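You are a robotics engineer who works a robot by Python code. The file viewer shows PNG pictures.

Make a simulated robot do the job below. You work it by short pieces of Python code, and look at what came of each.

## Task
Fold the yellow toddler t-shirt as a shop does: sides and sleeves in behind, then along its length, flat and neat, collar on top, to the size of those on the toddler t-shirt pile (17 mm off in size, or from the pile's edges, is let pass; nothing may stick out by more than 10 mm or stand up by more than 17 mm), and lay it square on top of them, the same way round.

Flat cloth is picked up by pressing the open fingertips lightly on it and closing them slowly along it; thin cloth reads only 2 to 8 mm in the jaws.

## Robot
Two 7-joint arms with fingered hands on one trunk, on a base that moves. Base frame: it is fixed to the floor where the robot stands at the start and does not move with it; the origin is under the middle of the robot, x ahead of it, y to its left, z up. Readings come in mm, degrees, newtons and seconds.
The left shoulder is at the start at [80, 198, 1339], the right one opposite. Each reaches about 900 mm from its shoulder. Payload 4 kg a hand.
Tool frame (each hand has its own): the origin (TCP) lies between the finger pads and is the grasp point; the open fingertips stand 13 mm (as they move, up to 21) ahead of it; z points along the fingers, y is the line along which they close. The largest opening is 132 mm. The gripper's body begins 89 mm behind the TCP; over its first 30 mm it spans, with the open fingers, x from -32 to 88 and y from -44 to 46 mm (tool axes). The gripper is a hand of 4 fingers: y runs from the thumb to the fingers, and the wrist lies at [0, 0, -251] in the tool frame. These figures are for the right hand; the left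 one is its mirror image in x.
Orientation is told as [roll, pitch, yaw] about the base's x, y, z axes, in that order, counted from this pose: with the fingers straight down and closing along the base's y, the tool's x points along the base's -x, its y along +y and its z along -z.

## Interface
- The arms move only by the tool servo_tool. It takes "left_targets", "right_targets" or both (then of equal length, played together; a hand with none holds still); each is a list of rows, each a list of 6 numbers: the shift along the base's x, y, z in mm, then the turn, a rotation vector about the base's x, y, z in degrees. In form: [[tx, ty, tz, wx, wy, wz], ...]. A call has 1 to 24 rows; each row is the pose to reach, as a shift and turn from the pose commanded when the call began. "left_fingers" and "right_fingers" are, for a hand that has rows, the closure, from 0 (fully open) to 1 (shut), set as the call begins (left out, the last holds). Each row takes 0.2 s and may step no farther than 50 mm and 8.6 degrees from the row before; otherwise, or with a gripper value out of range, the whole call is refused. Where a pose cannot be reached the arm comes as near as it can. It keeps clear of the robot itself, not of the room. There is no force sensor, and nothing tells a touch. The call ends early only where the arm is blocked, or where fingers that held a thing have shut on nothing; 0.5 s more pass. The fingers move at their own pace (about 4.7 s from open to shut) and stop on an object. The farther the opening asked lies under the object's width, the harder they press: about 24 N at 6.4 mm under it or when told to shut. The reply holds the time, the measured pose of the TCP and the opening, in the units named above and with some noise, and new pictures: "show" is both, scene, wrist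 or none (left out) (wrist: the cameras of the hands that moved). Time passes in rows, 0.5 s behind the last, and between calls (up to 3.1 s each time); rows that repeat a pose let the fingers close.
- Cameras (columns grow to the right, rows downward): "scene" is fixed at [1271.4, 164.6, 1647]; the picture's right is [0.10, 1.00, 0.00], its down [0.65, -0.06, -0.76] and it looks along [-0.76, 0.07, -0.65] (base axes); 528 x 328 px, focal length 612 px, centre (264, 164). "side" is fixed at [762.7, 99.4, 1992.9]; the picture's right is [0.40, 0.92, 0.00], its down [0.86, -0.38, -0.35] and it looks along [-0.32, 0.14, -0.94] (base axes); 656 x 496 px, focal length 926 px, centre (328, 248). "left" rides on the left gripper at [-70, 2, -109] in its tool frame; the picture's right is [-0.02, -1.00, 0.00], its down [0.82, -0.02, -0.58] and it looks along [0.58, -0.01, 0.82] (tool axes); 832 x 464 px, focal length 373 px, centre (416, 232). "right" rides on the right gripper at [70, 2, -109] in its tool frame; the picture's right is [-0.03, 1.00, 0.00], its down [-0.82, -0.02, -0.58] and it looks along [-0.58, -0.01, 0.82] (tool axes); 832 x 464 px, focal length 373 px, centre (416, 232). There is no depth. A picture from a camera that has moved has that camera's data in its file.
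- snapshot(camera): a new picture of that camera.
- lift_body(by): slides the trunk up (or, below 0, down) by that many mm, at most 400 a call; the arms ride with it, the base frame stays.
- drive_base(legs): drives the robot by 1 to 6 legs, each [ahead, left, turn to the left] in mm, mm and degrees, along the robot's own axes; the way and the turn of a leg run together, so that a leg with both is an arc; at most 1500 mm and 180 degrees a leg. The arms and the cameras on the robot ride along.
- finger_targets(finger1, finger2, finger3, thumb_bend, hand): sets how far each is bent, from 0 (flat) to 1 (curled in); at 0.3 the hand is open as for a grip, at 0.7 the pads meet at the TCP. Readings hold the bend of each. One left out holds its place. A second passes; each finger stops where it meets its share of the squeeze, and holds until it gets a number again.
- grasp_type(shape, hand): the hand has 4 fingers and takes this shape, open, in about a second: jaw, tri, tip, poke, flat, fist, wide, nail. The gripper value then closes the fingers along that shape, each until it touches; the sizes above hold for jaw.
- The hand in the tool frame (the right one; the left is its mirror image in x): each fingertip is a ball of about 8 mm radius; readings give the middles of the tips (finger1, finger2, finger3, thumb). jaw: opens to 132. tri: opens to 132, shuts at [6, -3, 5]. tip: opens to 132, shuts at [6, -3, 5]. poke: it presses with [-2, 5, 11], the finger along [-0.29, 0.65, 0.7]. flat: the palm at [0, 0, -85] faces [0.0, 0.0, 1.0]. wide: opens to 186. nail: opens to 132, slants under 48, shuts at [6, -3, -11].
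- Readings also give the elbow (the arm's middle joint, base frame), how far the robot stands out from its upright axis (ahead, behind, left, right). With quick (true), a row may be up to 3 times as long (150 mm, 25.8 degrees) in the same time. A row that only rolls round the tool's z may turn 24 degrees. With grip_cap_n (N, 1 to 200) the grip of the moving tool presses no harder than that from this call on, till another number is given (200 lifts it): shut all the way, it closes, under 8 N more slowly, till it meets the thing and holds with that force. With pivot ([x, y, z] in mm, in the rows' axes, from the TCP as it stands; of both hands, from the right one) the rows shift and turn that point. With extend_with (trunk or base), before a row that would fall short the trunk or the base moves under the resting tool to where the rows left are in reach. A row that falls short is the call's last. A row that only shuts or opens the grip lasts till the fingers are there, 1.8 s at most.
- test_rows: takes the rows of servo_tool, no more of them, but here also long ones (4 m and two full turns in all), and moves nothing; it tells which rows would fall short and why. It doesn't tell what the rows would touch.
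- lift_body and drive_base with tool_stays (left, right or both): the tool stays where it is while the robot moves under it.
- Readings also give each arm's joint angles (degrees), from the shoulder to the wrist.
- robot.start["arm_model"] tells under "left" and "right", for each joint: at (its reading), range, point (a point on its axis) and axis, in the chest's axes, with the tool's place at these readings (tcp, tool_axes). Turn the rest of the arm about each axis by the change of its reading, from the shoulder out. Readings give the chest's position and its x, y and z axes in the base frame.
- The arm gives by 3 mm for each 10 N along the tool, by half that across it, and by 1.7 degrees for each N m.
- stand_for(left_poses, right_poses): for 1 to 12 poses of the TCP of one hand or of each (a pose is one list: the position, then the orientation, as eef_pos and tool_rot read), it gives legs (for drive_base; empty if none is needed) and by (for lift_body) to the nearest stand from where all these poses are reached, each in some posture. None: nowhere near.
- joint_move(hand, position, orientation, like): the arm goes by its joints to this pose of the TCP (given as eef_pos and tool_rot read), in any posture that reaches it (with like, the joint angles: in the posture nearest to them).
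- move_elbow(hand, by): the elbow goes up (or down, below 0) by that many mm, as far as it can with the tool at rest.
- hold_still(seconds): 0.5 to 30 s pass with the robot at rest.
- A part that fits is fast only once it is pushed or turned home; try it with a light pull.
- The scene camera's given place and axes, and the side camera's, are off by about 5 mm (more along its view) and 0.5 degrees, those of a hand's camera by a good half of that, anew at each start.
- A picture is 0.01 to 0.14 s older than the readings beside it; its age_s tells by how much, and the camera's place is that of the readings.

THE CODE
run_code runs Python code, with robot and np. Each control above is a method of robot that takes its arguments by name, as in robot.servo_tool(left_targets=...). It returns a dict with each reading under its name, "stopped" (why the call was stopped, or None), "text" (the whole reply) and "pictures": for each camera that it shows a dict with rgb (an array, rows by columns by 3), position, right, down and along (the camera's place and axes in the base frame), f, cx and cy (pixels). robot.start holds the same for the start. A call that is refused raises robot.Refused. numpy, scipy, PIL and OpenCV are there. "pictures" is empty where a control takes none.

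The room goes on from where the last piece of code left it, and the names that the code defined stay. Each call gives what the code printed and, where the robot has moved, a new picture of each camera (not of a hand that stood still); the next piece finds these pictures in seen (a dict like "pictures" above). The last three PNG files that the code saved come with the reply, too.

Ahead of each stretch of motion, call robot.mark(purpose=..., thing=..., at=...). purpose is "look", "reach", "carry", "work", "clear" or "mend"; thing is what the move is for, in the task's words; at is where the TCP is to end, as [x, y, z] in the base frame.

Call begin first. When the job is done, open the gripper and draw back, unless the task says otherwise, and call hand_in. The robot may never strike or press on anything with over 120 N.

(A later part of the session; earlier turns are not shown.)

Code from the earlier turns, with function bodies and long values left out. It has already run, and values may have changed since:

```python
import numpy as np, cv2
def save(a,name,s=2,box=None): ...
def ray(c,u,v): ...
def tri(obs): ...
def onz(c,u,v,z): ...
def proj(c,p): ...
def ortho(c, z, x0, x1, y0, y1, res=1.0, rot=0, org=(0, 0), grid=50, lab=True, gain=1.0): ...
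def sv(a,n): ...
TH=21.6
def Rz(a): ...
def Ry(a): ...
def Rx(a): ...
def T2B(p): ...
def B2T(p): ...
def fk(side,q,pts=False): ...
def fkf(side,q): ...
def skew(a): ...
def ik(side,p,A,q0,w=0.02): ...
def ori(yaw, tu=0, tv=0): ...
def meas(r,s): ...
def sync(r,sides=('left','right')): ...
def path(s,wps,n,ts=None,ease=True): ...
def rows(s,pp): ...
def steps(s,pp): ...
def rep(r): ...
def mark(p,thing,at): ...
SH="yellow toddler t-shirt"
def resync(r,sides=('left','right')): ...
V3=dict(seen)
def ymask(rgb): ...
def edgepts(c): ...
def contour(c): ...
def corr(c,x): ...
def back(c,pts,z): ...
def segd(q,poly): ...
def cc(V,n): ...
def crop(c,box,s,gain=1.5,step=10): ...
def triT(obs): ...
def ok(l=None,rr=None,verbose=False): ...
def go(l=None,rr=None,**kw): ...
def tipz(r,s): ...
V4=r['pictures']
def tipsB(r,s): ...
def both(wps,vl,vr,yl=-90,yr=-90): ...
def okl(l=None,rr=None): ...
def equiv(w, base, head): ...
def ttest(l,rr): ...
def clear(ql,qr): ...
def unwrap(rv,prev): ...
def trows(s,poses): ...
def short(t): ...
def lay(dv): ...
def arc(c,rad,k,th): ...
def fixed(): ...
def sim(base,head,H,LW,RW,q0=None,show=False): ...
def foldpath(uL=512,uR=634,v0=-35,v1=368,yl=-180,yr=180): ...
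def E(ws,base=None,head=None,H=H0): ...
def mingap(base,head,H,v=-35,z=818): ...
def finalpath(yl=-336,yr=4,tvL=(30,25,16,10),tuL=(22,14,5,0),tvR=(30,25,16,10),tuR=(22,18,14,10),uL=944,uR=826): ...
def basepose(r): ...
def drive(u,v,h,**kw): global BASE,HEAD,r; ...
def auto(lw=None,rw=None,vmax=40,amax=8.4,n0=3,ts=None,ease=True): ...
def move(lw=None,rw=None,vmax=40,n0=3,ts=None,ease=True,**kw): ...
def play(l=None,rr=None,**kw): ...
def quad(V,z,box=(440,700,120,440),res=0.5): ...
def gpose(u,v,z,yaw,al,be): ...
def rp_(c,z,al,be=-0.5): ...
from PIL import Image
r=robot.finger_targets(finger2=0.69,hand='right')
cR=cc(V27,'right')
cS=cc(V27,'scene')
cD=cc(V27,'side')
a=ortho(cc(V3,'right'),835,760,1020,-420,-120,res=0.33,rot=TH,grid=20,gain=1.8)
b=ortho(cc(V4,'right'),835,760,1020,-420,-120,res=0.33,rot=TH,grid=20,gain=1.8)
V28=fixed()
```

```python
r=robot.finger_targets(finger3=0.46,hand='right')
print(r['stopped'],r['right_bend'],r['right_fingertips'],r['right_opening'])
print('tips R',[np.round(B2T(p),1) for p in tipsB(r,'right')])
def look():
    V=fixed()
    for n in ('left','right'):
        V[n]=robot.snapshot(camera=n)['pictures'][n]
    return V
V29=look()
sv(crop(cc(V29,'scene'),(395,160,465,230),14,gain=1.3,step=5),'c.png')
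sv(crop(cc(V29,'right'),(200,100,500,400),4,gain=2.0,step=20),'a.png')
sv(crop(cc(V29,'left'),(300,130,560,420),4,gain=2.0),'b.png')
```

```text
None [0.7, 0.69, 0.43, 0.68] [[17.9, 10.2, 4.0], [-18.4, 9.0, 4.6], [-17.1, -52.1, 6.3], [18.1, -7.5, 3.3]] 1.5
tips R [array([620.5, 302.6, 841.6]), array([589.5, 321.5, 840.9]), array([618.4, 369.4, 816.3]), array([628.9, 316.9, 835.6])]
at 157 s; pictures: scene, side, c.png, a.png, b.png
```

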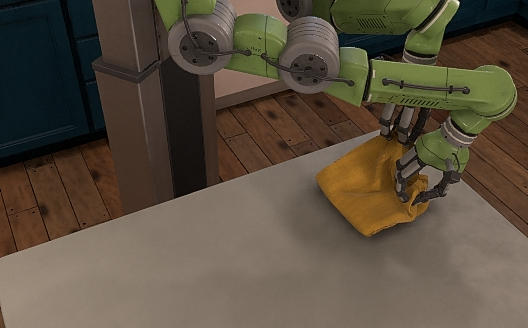

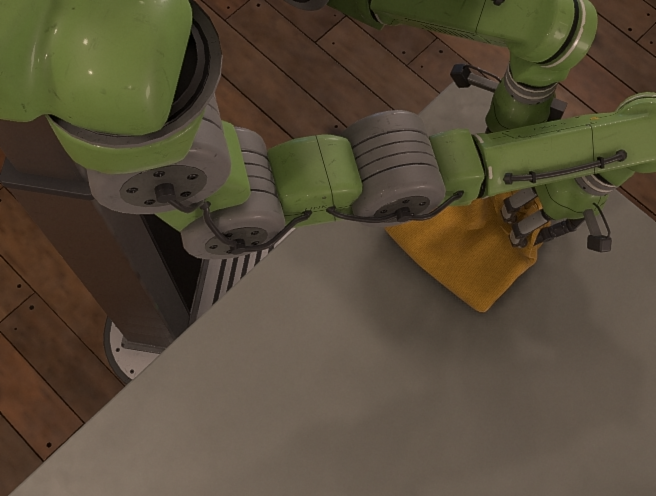

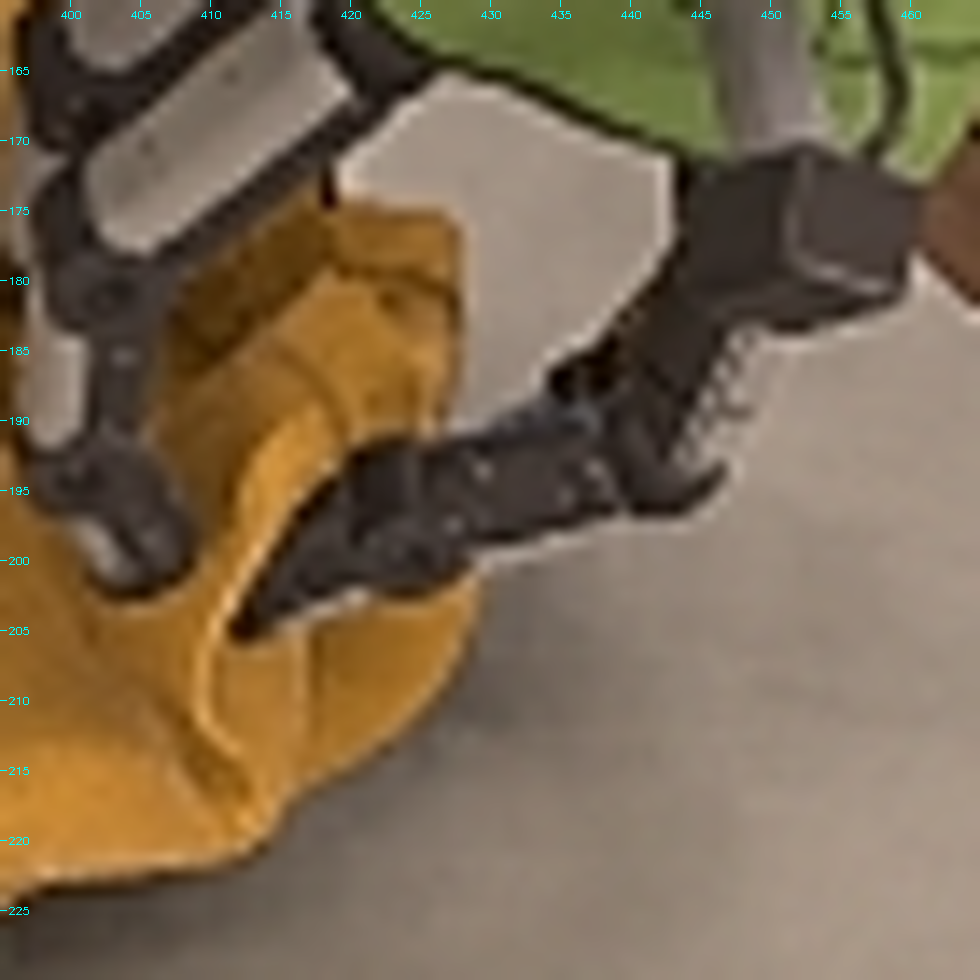

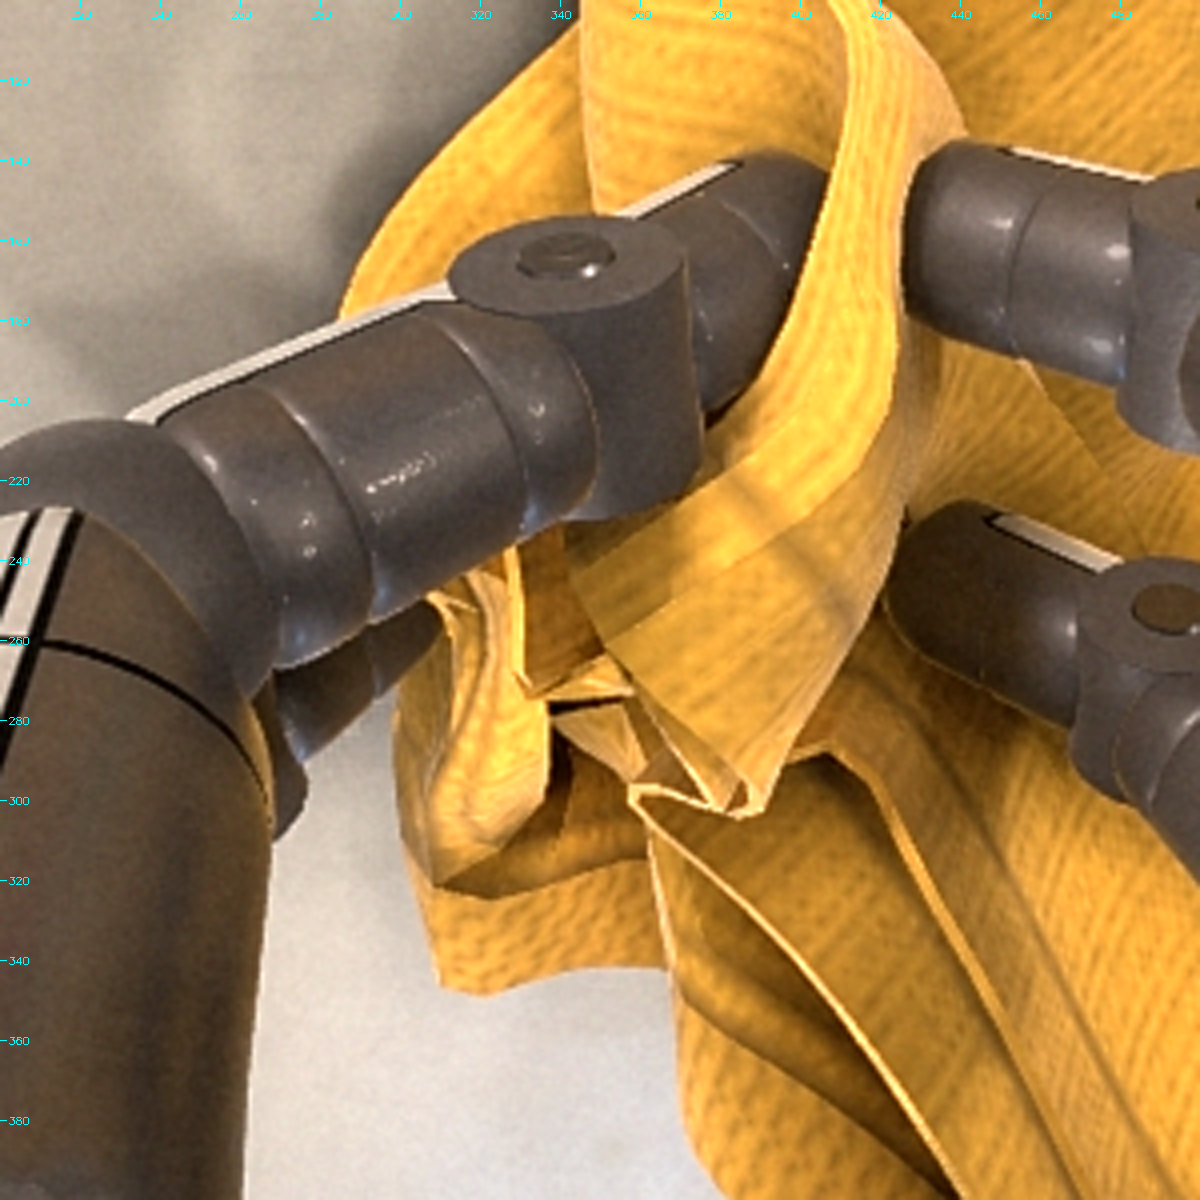

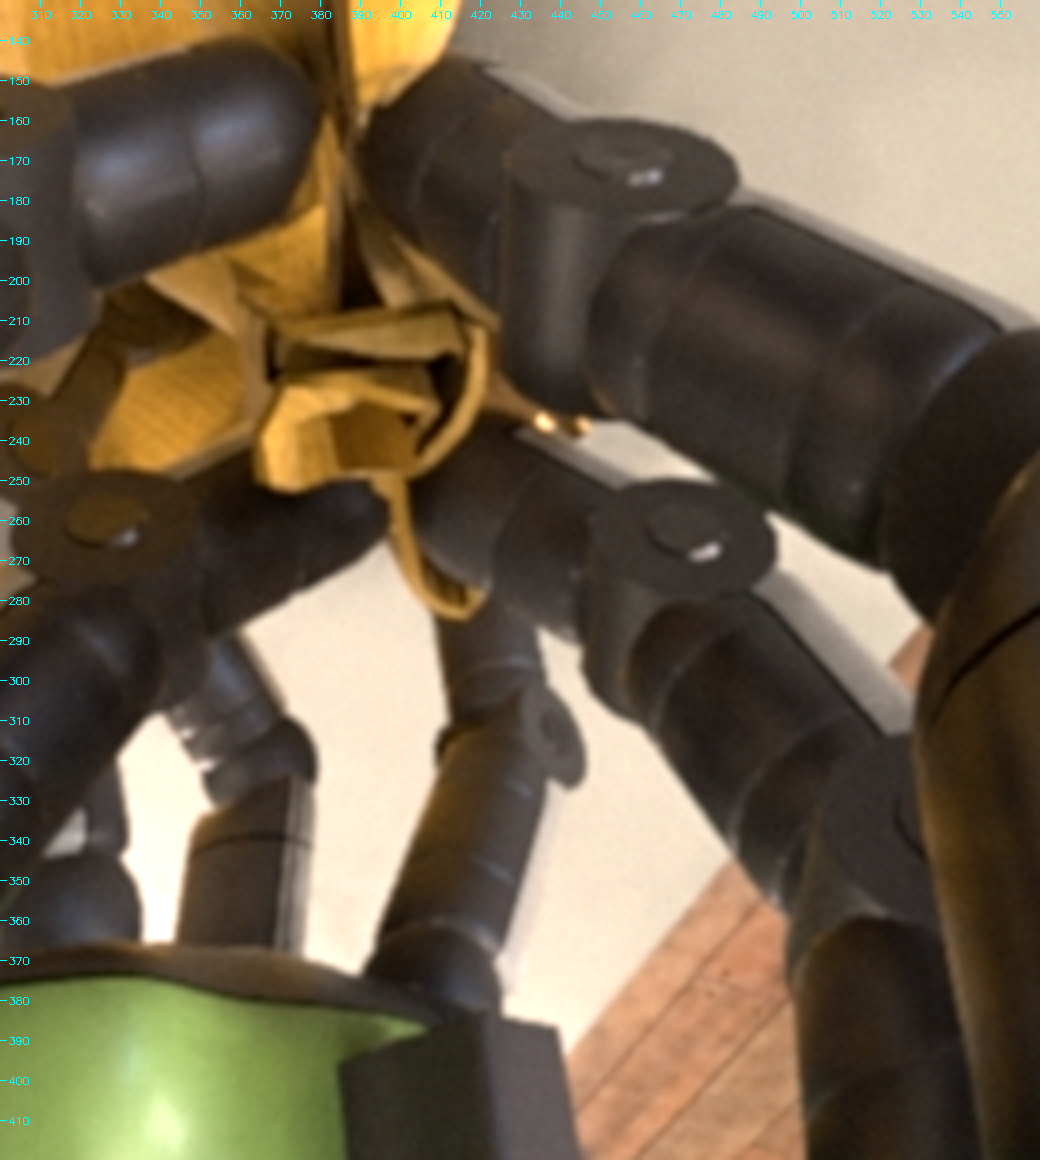

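```python
cR=cc(V29,'right');cL=cc(V29,'left');cS=cc(V29,'scene');cD=cc(V29,'side')
print(triT([(cR,311,346),(cS,427.5,175.5)]),triT([(cR,308,320),(cS,427.5,181)]))
for z in (805,815,825,835,845):
    print(z,[np.round(p,0) for p in back(cR,[(311,346),(308,320),(298,275),(310,248),(286,178)],z)],[np.round(p,0) for p in back(cS,[(427.5,175.5),(427.5,181),(426.5,190),(429,202)],z)])
f3=tipsB(r,'right')[2];print(proj(cR,f3),proj(cS,f3))
sv(crop(cR,(250,200,400,370),8,gain=2.4,step=10),'a.png')
sv(crop(cD,(490,170,610,280),9,gain=1.6,step=10),'b.png')
```

```text
(array([573.6, 395.9, 826.9]), [1.6, 1.6]) (array([587.9, 385. , 828.1]), [1.6, 1.6])
805 [array([554., 409., 805.]), array([569., 397., 805.]), array([595., 381., 805.]), array([602., 368., 805.]), array([633., 352., 805.])] [array([554., 417., 805.]), array([568., 406., 805.]), array([588., 387., 805.]), array([618., 370., 805.])]
815 [array([564., 402., 815.]), array([578., 391., 815.]), array([602., 376., 815.]), array([609., 364., 815.]), array([638., 350., 815.])] [array([562., 408., 815.]), array([576., 397., 815.]), array([596., 379., 815.]), array([625., 362., 815.])]
825 [array([574., 396., 825.]), array([587., 386., 825.]), array([609., 372., 825.]), array([615., 361., 825.]), array([642., 348., 825.])] [array([570., 399., 825.]), array([583., 389., 825.]), array([603., 371., 825.]), array([633., 354., 825.])]
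835 [array([584., 389., 835.]), array([596., 380., 835.]), array([616., 368., 835.]), array([622., 357., 835.]), array([646., 345., 835.])] [array([578., 391., 835.]), array([591., 381., 835.]), array([611., 362., 835.]), array([640., 346., 835.])]
845 [array([594., 383., 845.]), array([605., 375., 845.]), array([623., 363., 845.]), array([628., 354., 845.]), array([650., 343., 845.])] [array([586., 382., 845.]), array([599., 372., 845.]), array([619., 354., 845.]), array([647., 338., 845.])]
[282.8 244.3] [430.  198.1]
at 157 s; pictures: a.png, b.png
```

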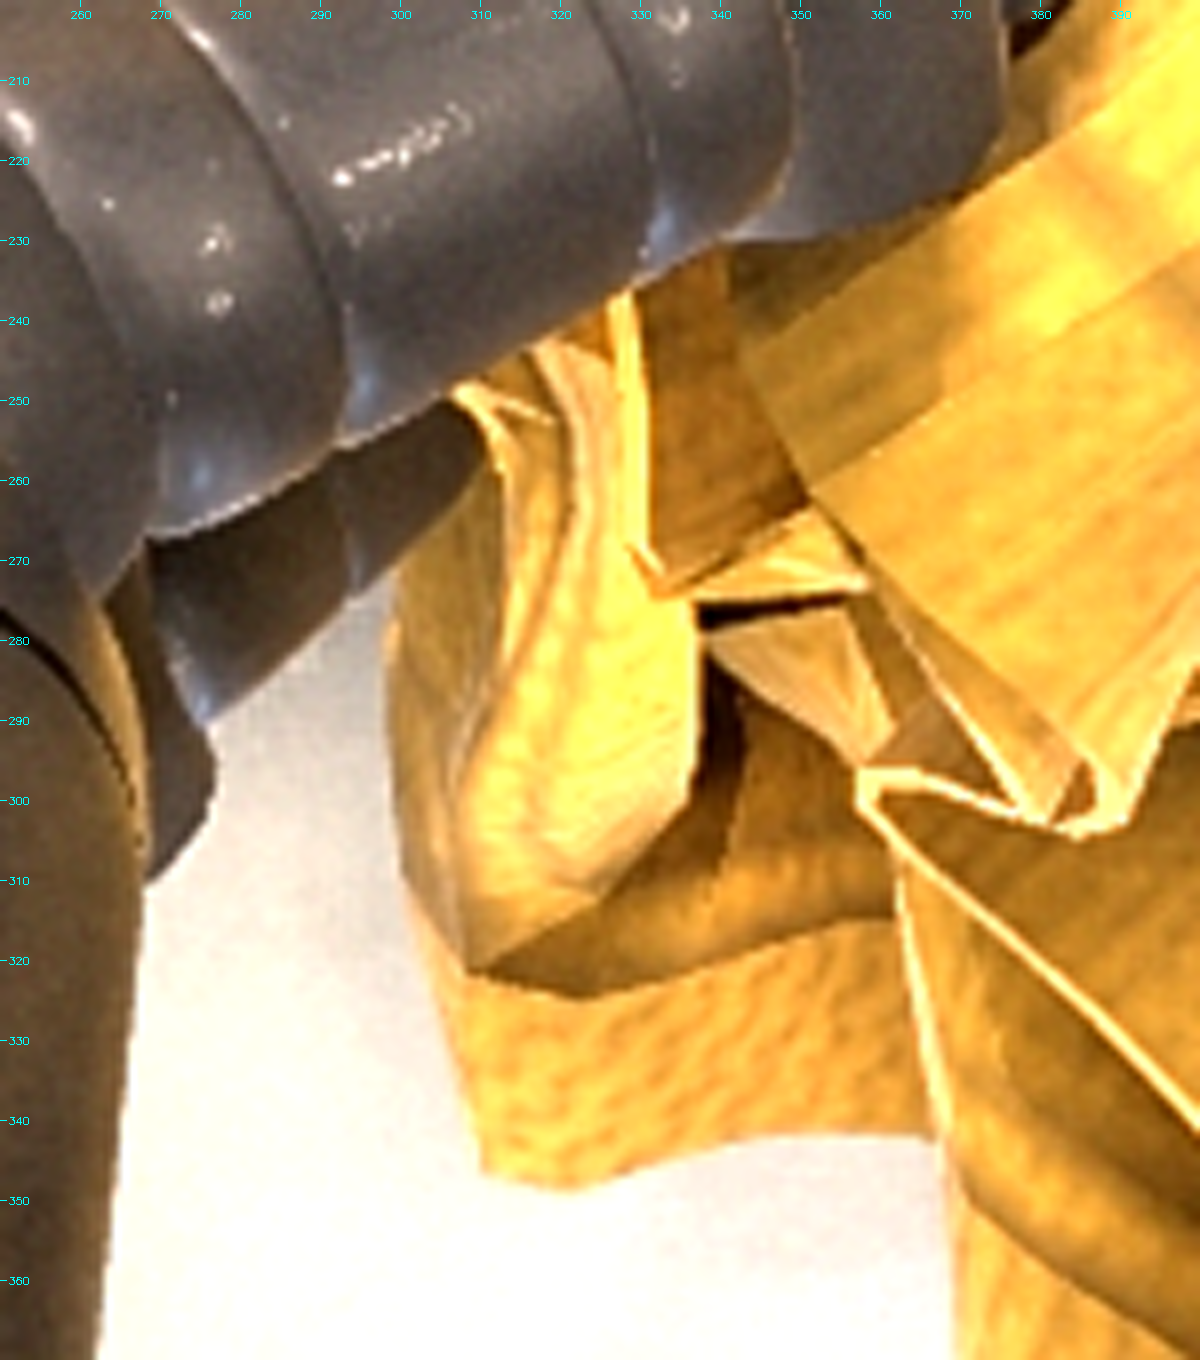

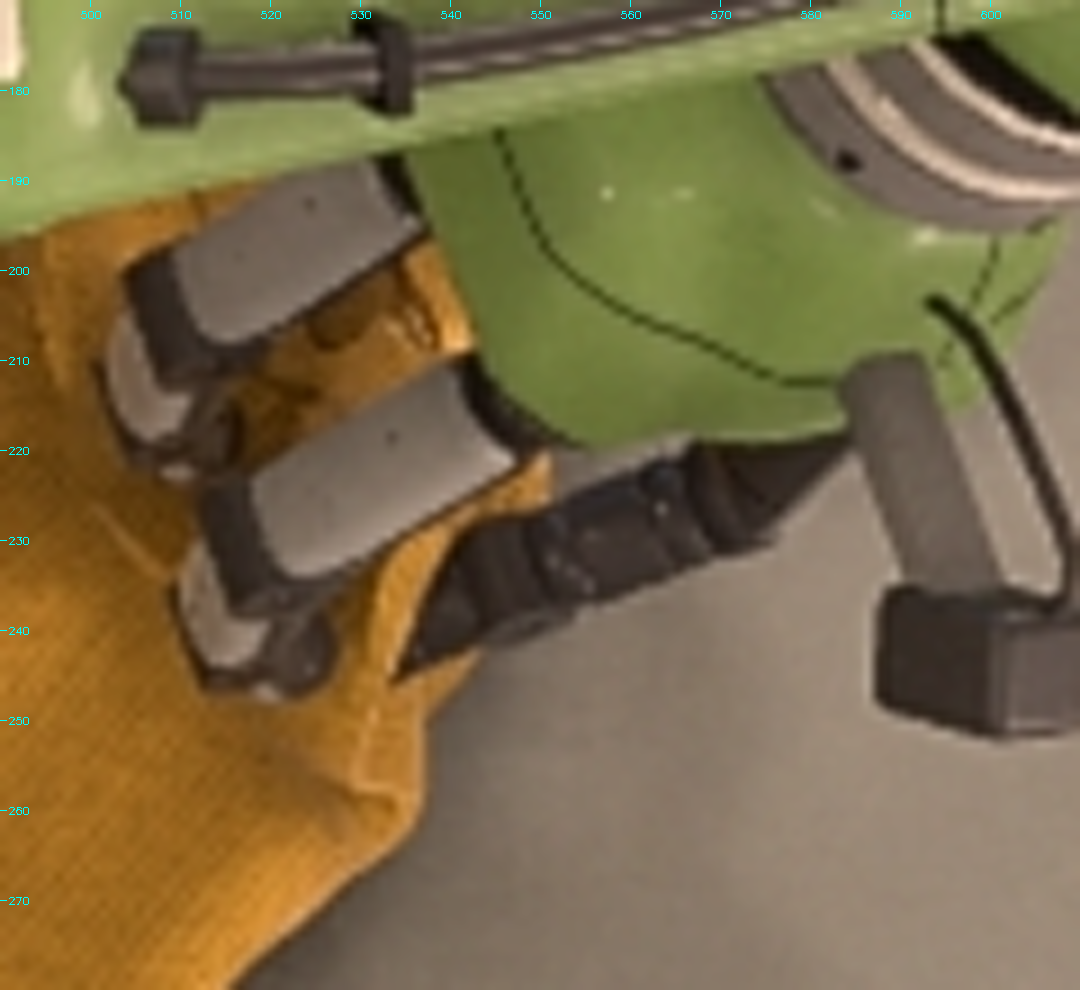

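```python
q=robot.snapshot(camera='right')
print(q.keys())
print(q.get('right_bend'),q.get('right_fingertips'))
sv(crop(cc({'right':q['pictures']['right']},'right'),(250,200,400,370),8,gain=2.4,step=10),'a.png')
```

```text
dict_keys(['stopped', 'text', 'taken', 'pictures'])
None None
at 157 s; pictures: a.png
```

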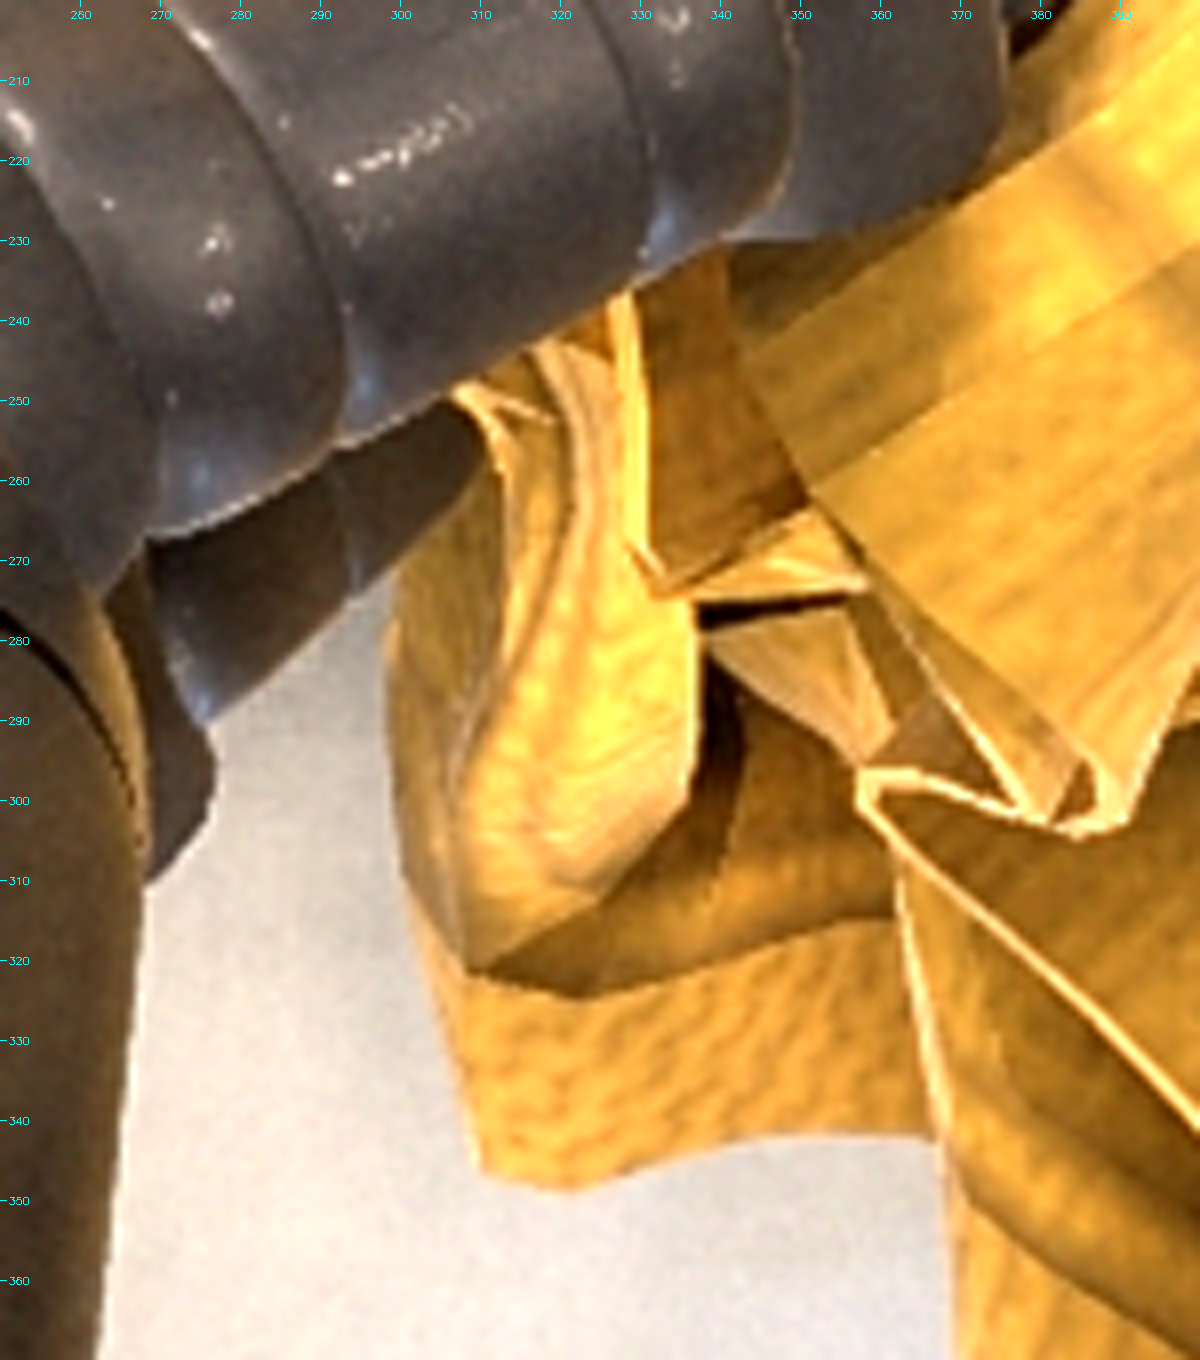

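```python
LW=[gpose(534,350,930,-160,5,1)]
RW=[gpose(606,340,844,162,22,-1)]
print(okl(LW,RW))
mark('mend',SH,[606,340,844])
```

```text
every row is in reach

True
at 157 s; pictures: scene, side
```

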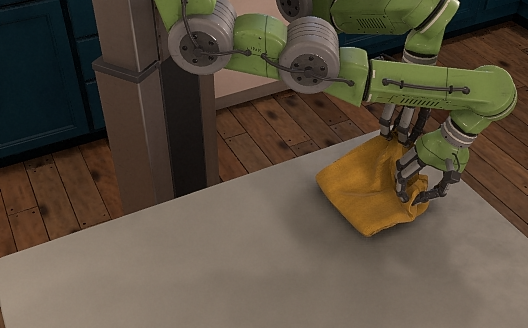

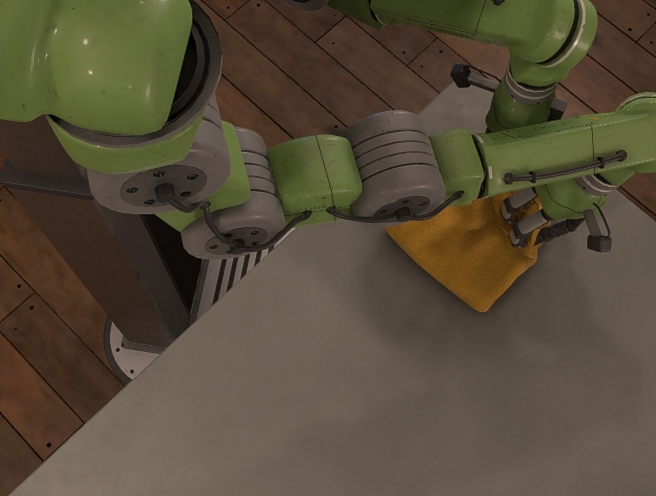

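```python
move(LW,[gpose(606,342,843,162,22,-1)],n0=6)
print('tips R',[np.round(B2T(p),1) for p in tipsB(r,'right')])
V30=look()
sv(crop(cc(V30,'scene'),(395,150,475,230),12,gain=1.3,step=5),'c.png')
sv(crop(cc(V30,'right'),(200,100,500,400),4,gain=2.2,step=20),'a.png')
sv(crop(cc(V30,'left'),(300,130,560,420),4,gain=2.0),'b.png')
```

```text
rows 6
t 158.9 stopped None chest z 1334.3
left [534.1 349.8 929. ] err [ 0.1 -0.2 -1. ] aerr [-0.1  0.1  0.1] open 0.0 q [ -22.  -26.   71.   68.   64. -146.  -23.]
   tips y [17.4 11.5 -4.8 -1.4] z [4.7 6.7 6.1 4.5] lowest [917.6 915.6 914.8 916.1] bend [0.65, 0.68, 0.71, 0.7]
right [606.1 341.8 843.4] err [ 0.1 -0.2  0.4] aerr [0.1 0.  0.3] open 1.5 q [-27.  23.  52.   4. 133. 126. -53.]
   tips y [ 10.2   9.  -48.2  -7.5] z [4.  4.6 5.  3.3] lowest [835.3 834.7 813.  829.3] bend [0.7, 0.69, 0.46, 0.68]
tips R [array([619.4, 325.6, 843.3]), array([585.4, 338.3, 842.7]), array([603.5, 388.1, 821. ]), array([625. , 341.3, 837.3])]
at 160 s; pictures: scene, right, left, side, c.png, a.png, b.png
```

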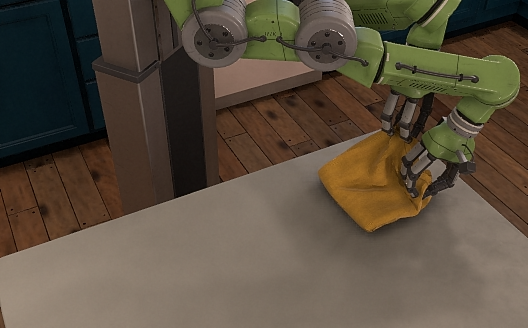

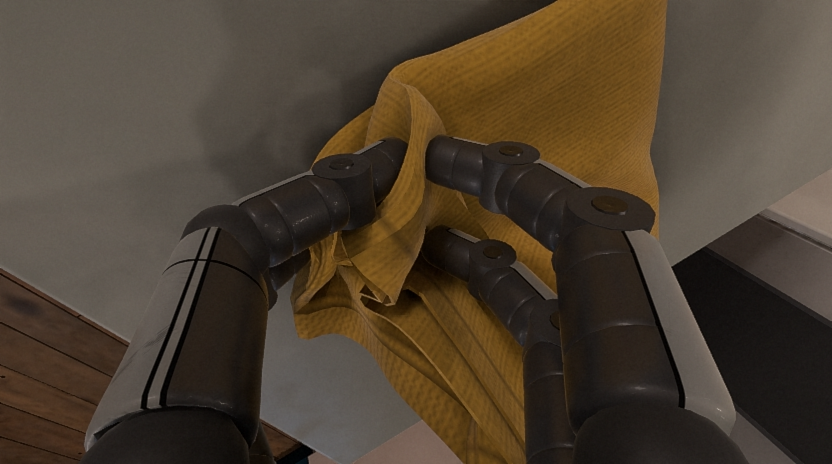

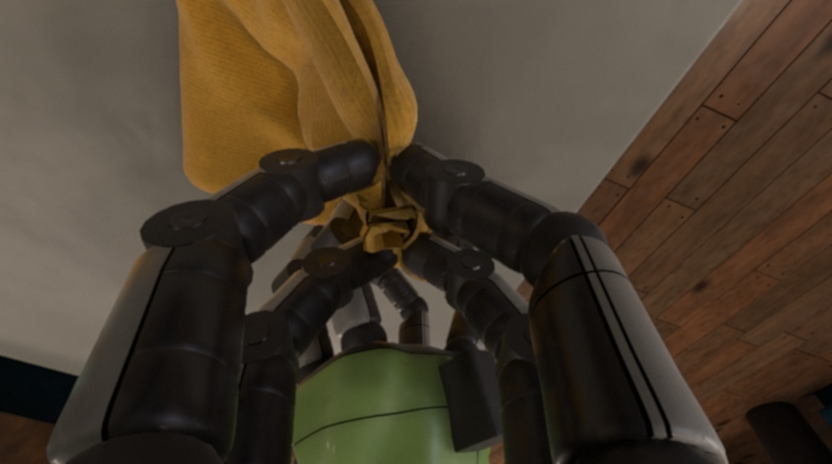

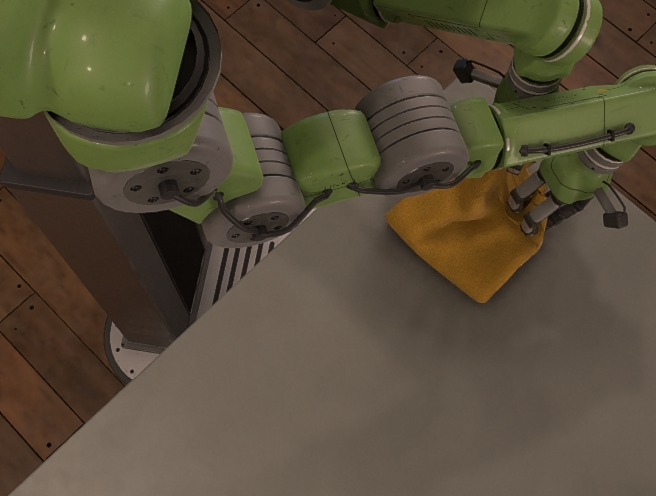

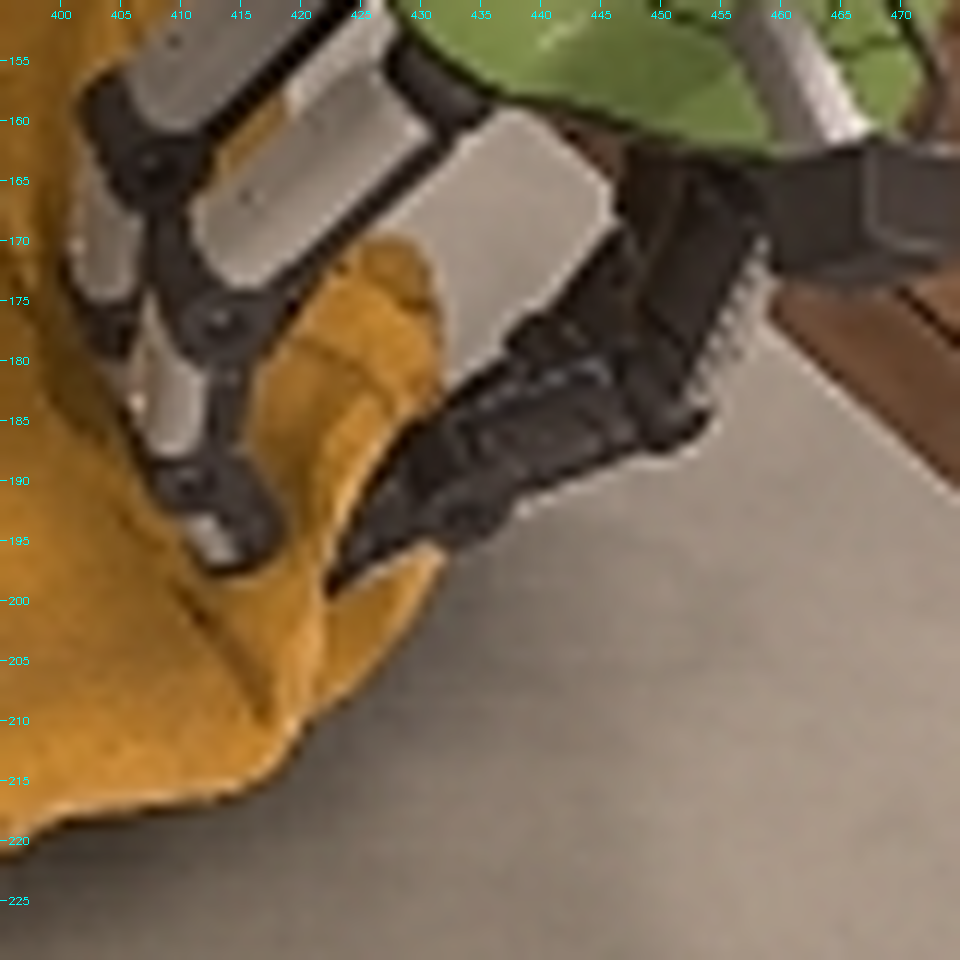

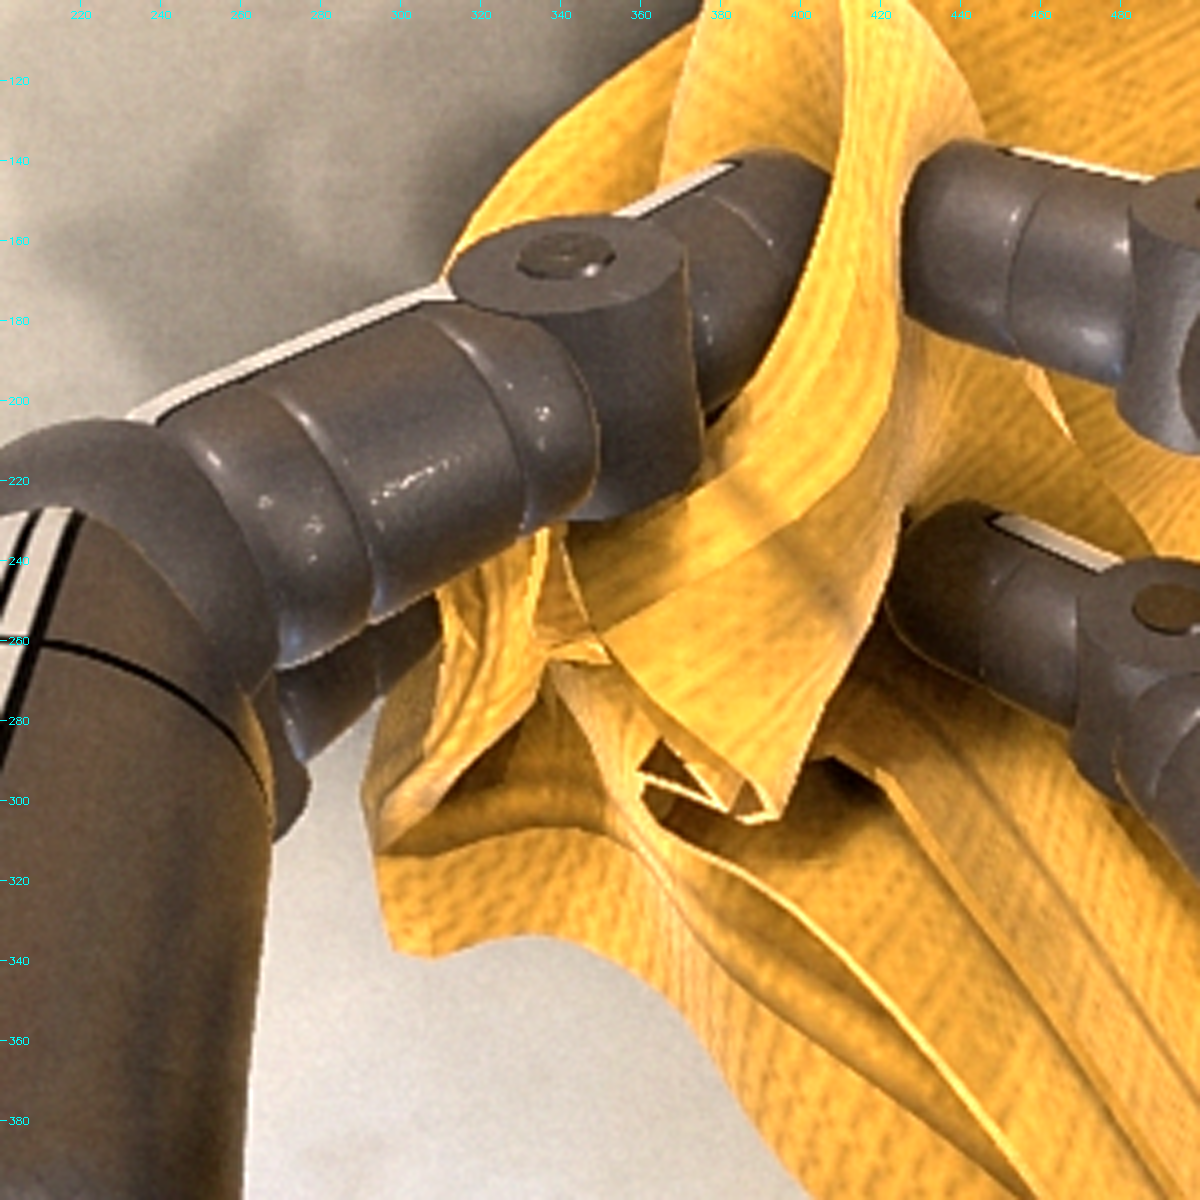

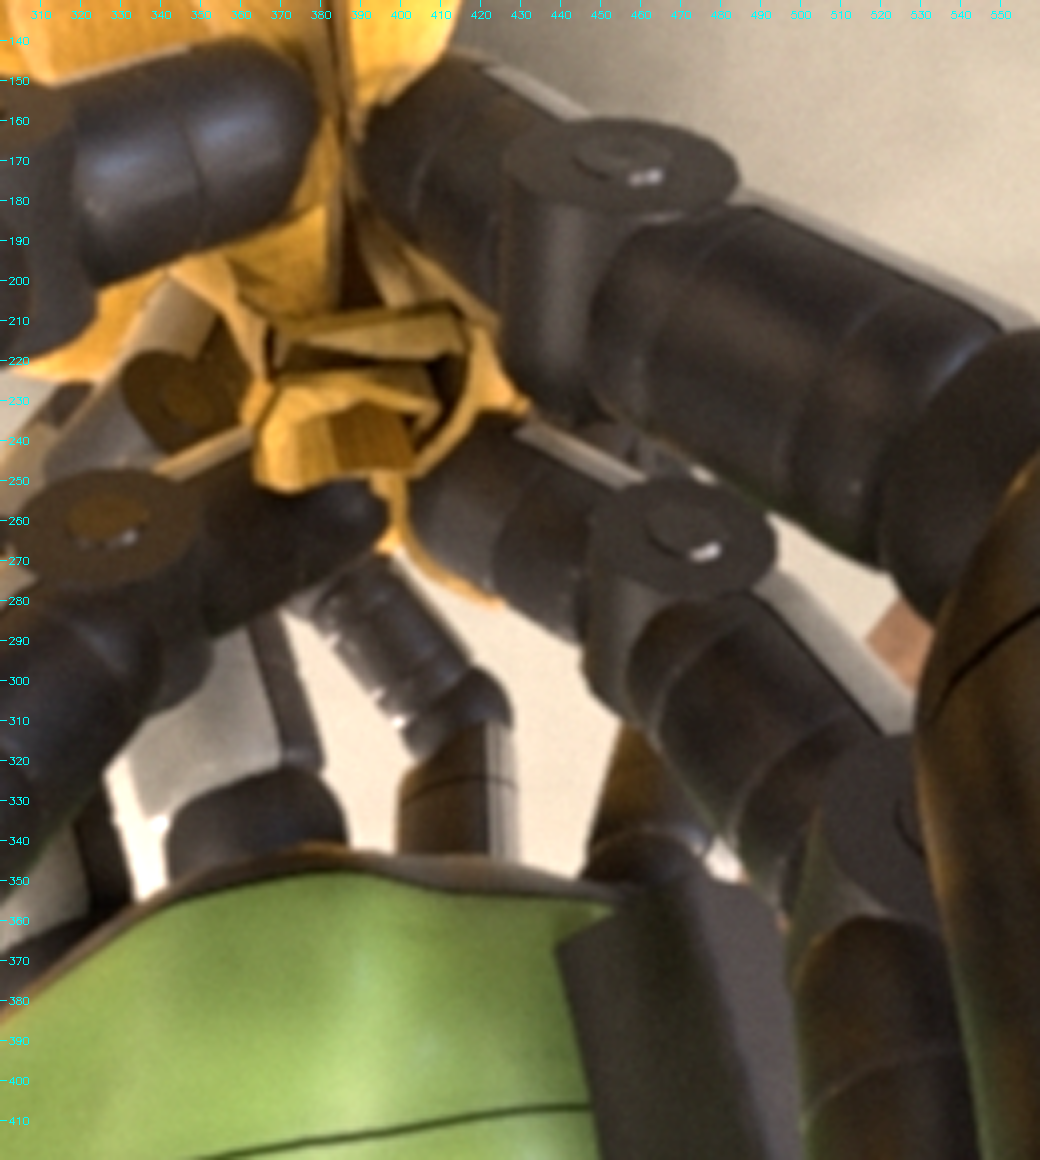

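```python
cR=cc(V30,'right');cL=cc(V30,'left');cS=cc(V30,'scene');cD=cc(V30,'side')
print(triT([(cR,299,336),(cS,429,170.5)]),triT([(cR,295,312),(cS,431,176)]))
for z in (805,815,825,835,845):
    print(z,[np.round(p,0) for p in back(cR,[(299,336),(295,312),(291,295),(310,255),(311,168),(335,135)],z)],[np.round(p,0) for p in back(cS,[(429,170.5),(431,176),(431.5,182),(432,196),(425,207)],z)])
sv(crop(cD,(490,150,610,280),8,gain=1.6,step=10),'b.png')
sv(crop(cR,(250,200,400,370),8,gain=2.4,step=10),'a.png')
sv(crop(cS,(300,100,500,260),6,gain=1.2,step=10),'c.png')
```

```text
(array([560.9, 410.8, 824.6]), [1.4, 1.4]) (array([576.3, 403.5, 825.6]), [0.9, 0.9])
805 [array([542., 419., 805.]), array([558., 411., 805.]), array([569., 407., 805.]), array([584., 388., 805.]), array([621., 367., 805.]), array([628., 353., 805.])] [array([543., 429., 805.]), array([559., 422., 805.]), array([574., 411., 805.]), array([607., 386., 805.]), array([626., 354., 805.])]
815 [array([553., 414., 815.]), array([568., 407., 815.]), array([578., 403., 815.]), array([592., 386., 815.]), array([625., 366., 815.]), array([632., 353., 815.])] [array([551., 420., 815.]), array([567., 413., 815.]), array([582., 403., 815.]), array([614., 378., 815.]), array([633., 346., 815.])]
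825 [array([563., 410., 825.]), array([577., 403., 825.]), array([586., 400., 825.]), array([599., 384., 825.]), array([630., 365., 825.]), array([636., 353., 825.])] [array([560., 412., 825.]), array([575., 405., 825.]), array([589., 394., 825.]), array([622., 370., 825.]), array([640., 338., 825.])]
835 [array([573., 405., 835.]), array([586., 399., 835.]), array([594., 396., 835.]), array([606., 381., 835.]), array([635., 364., 835.]), array([640., 353., 835.])] [array([568., 403., 835.]), array([583., 396., 835.]), array([597., 386., 835.]), array([629., 361., 835.]), array([647., 330., 835.])]
845 [array([584., 401., 845.]), array([595., 395., 845.]), array([603., 392., 845.]), array([614., 379., 845.]), array([640., 364., 845.]), array([645., 353., 845.])] [array([576., 394., 845.]), array([591., 387., 845.]), array([605., 377., 845.]), array([637., 353., 845.]), array([654., 323., 845.])]
at 160 s; pictures: b.png, a.png, c.png
```

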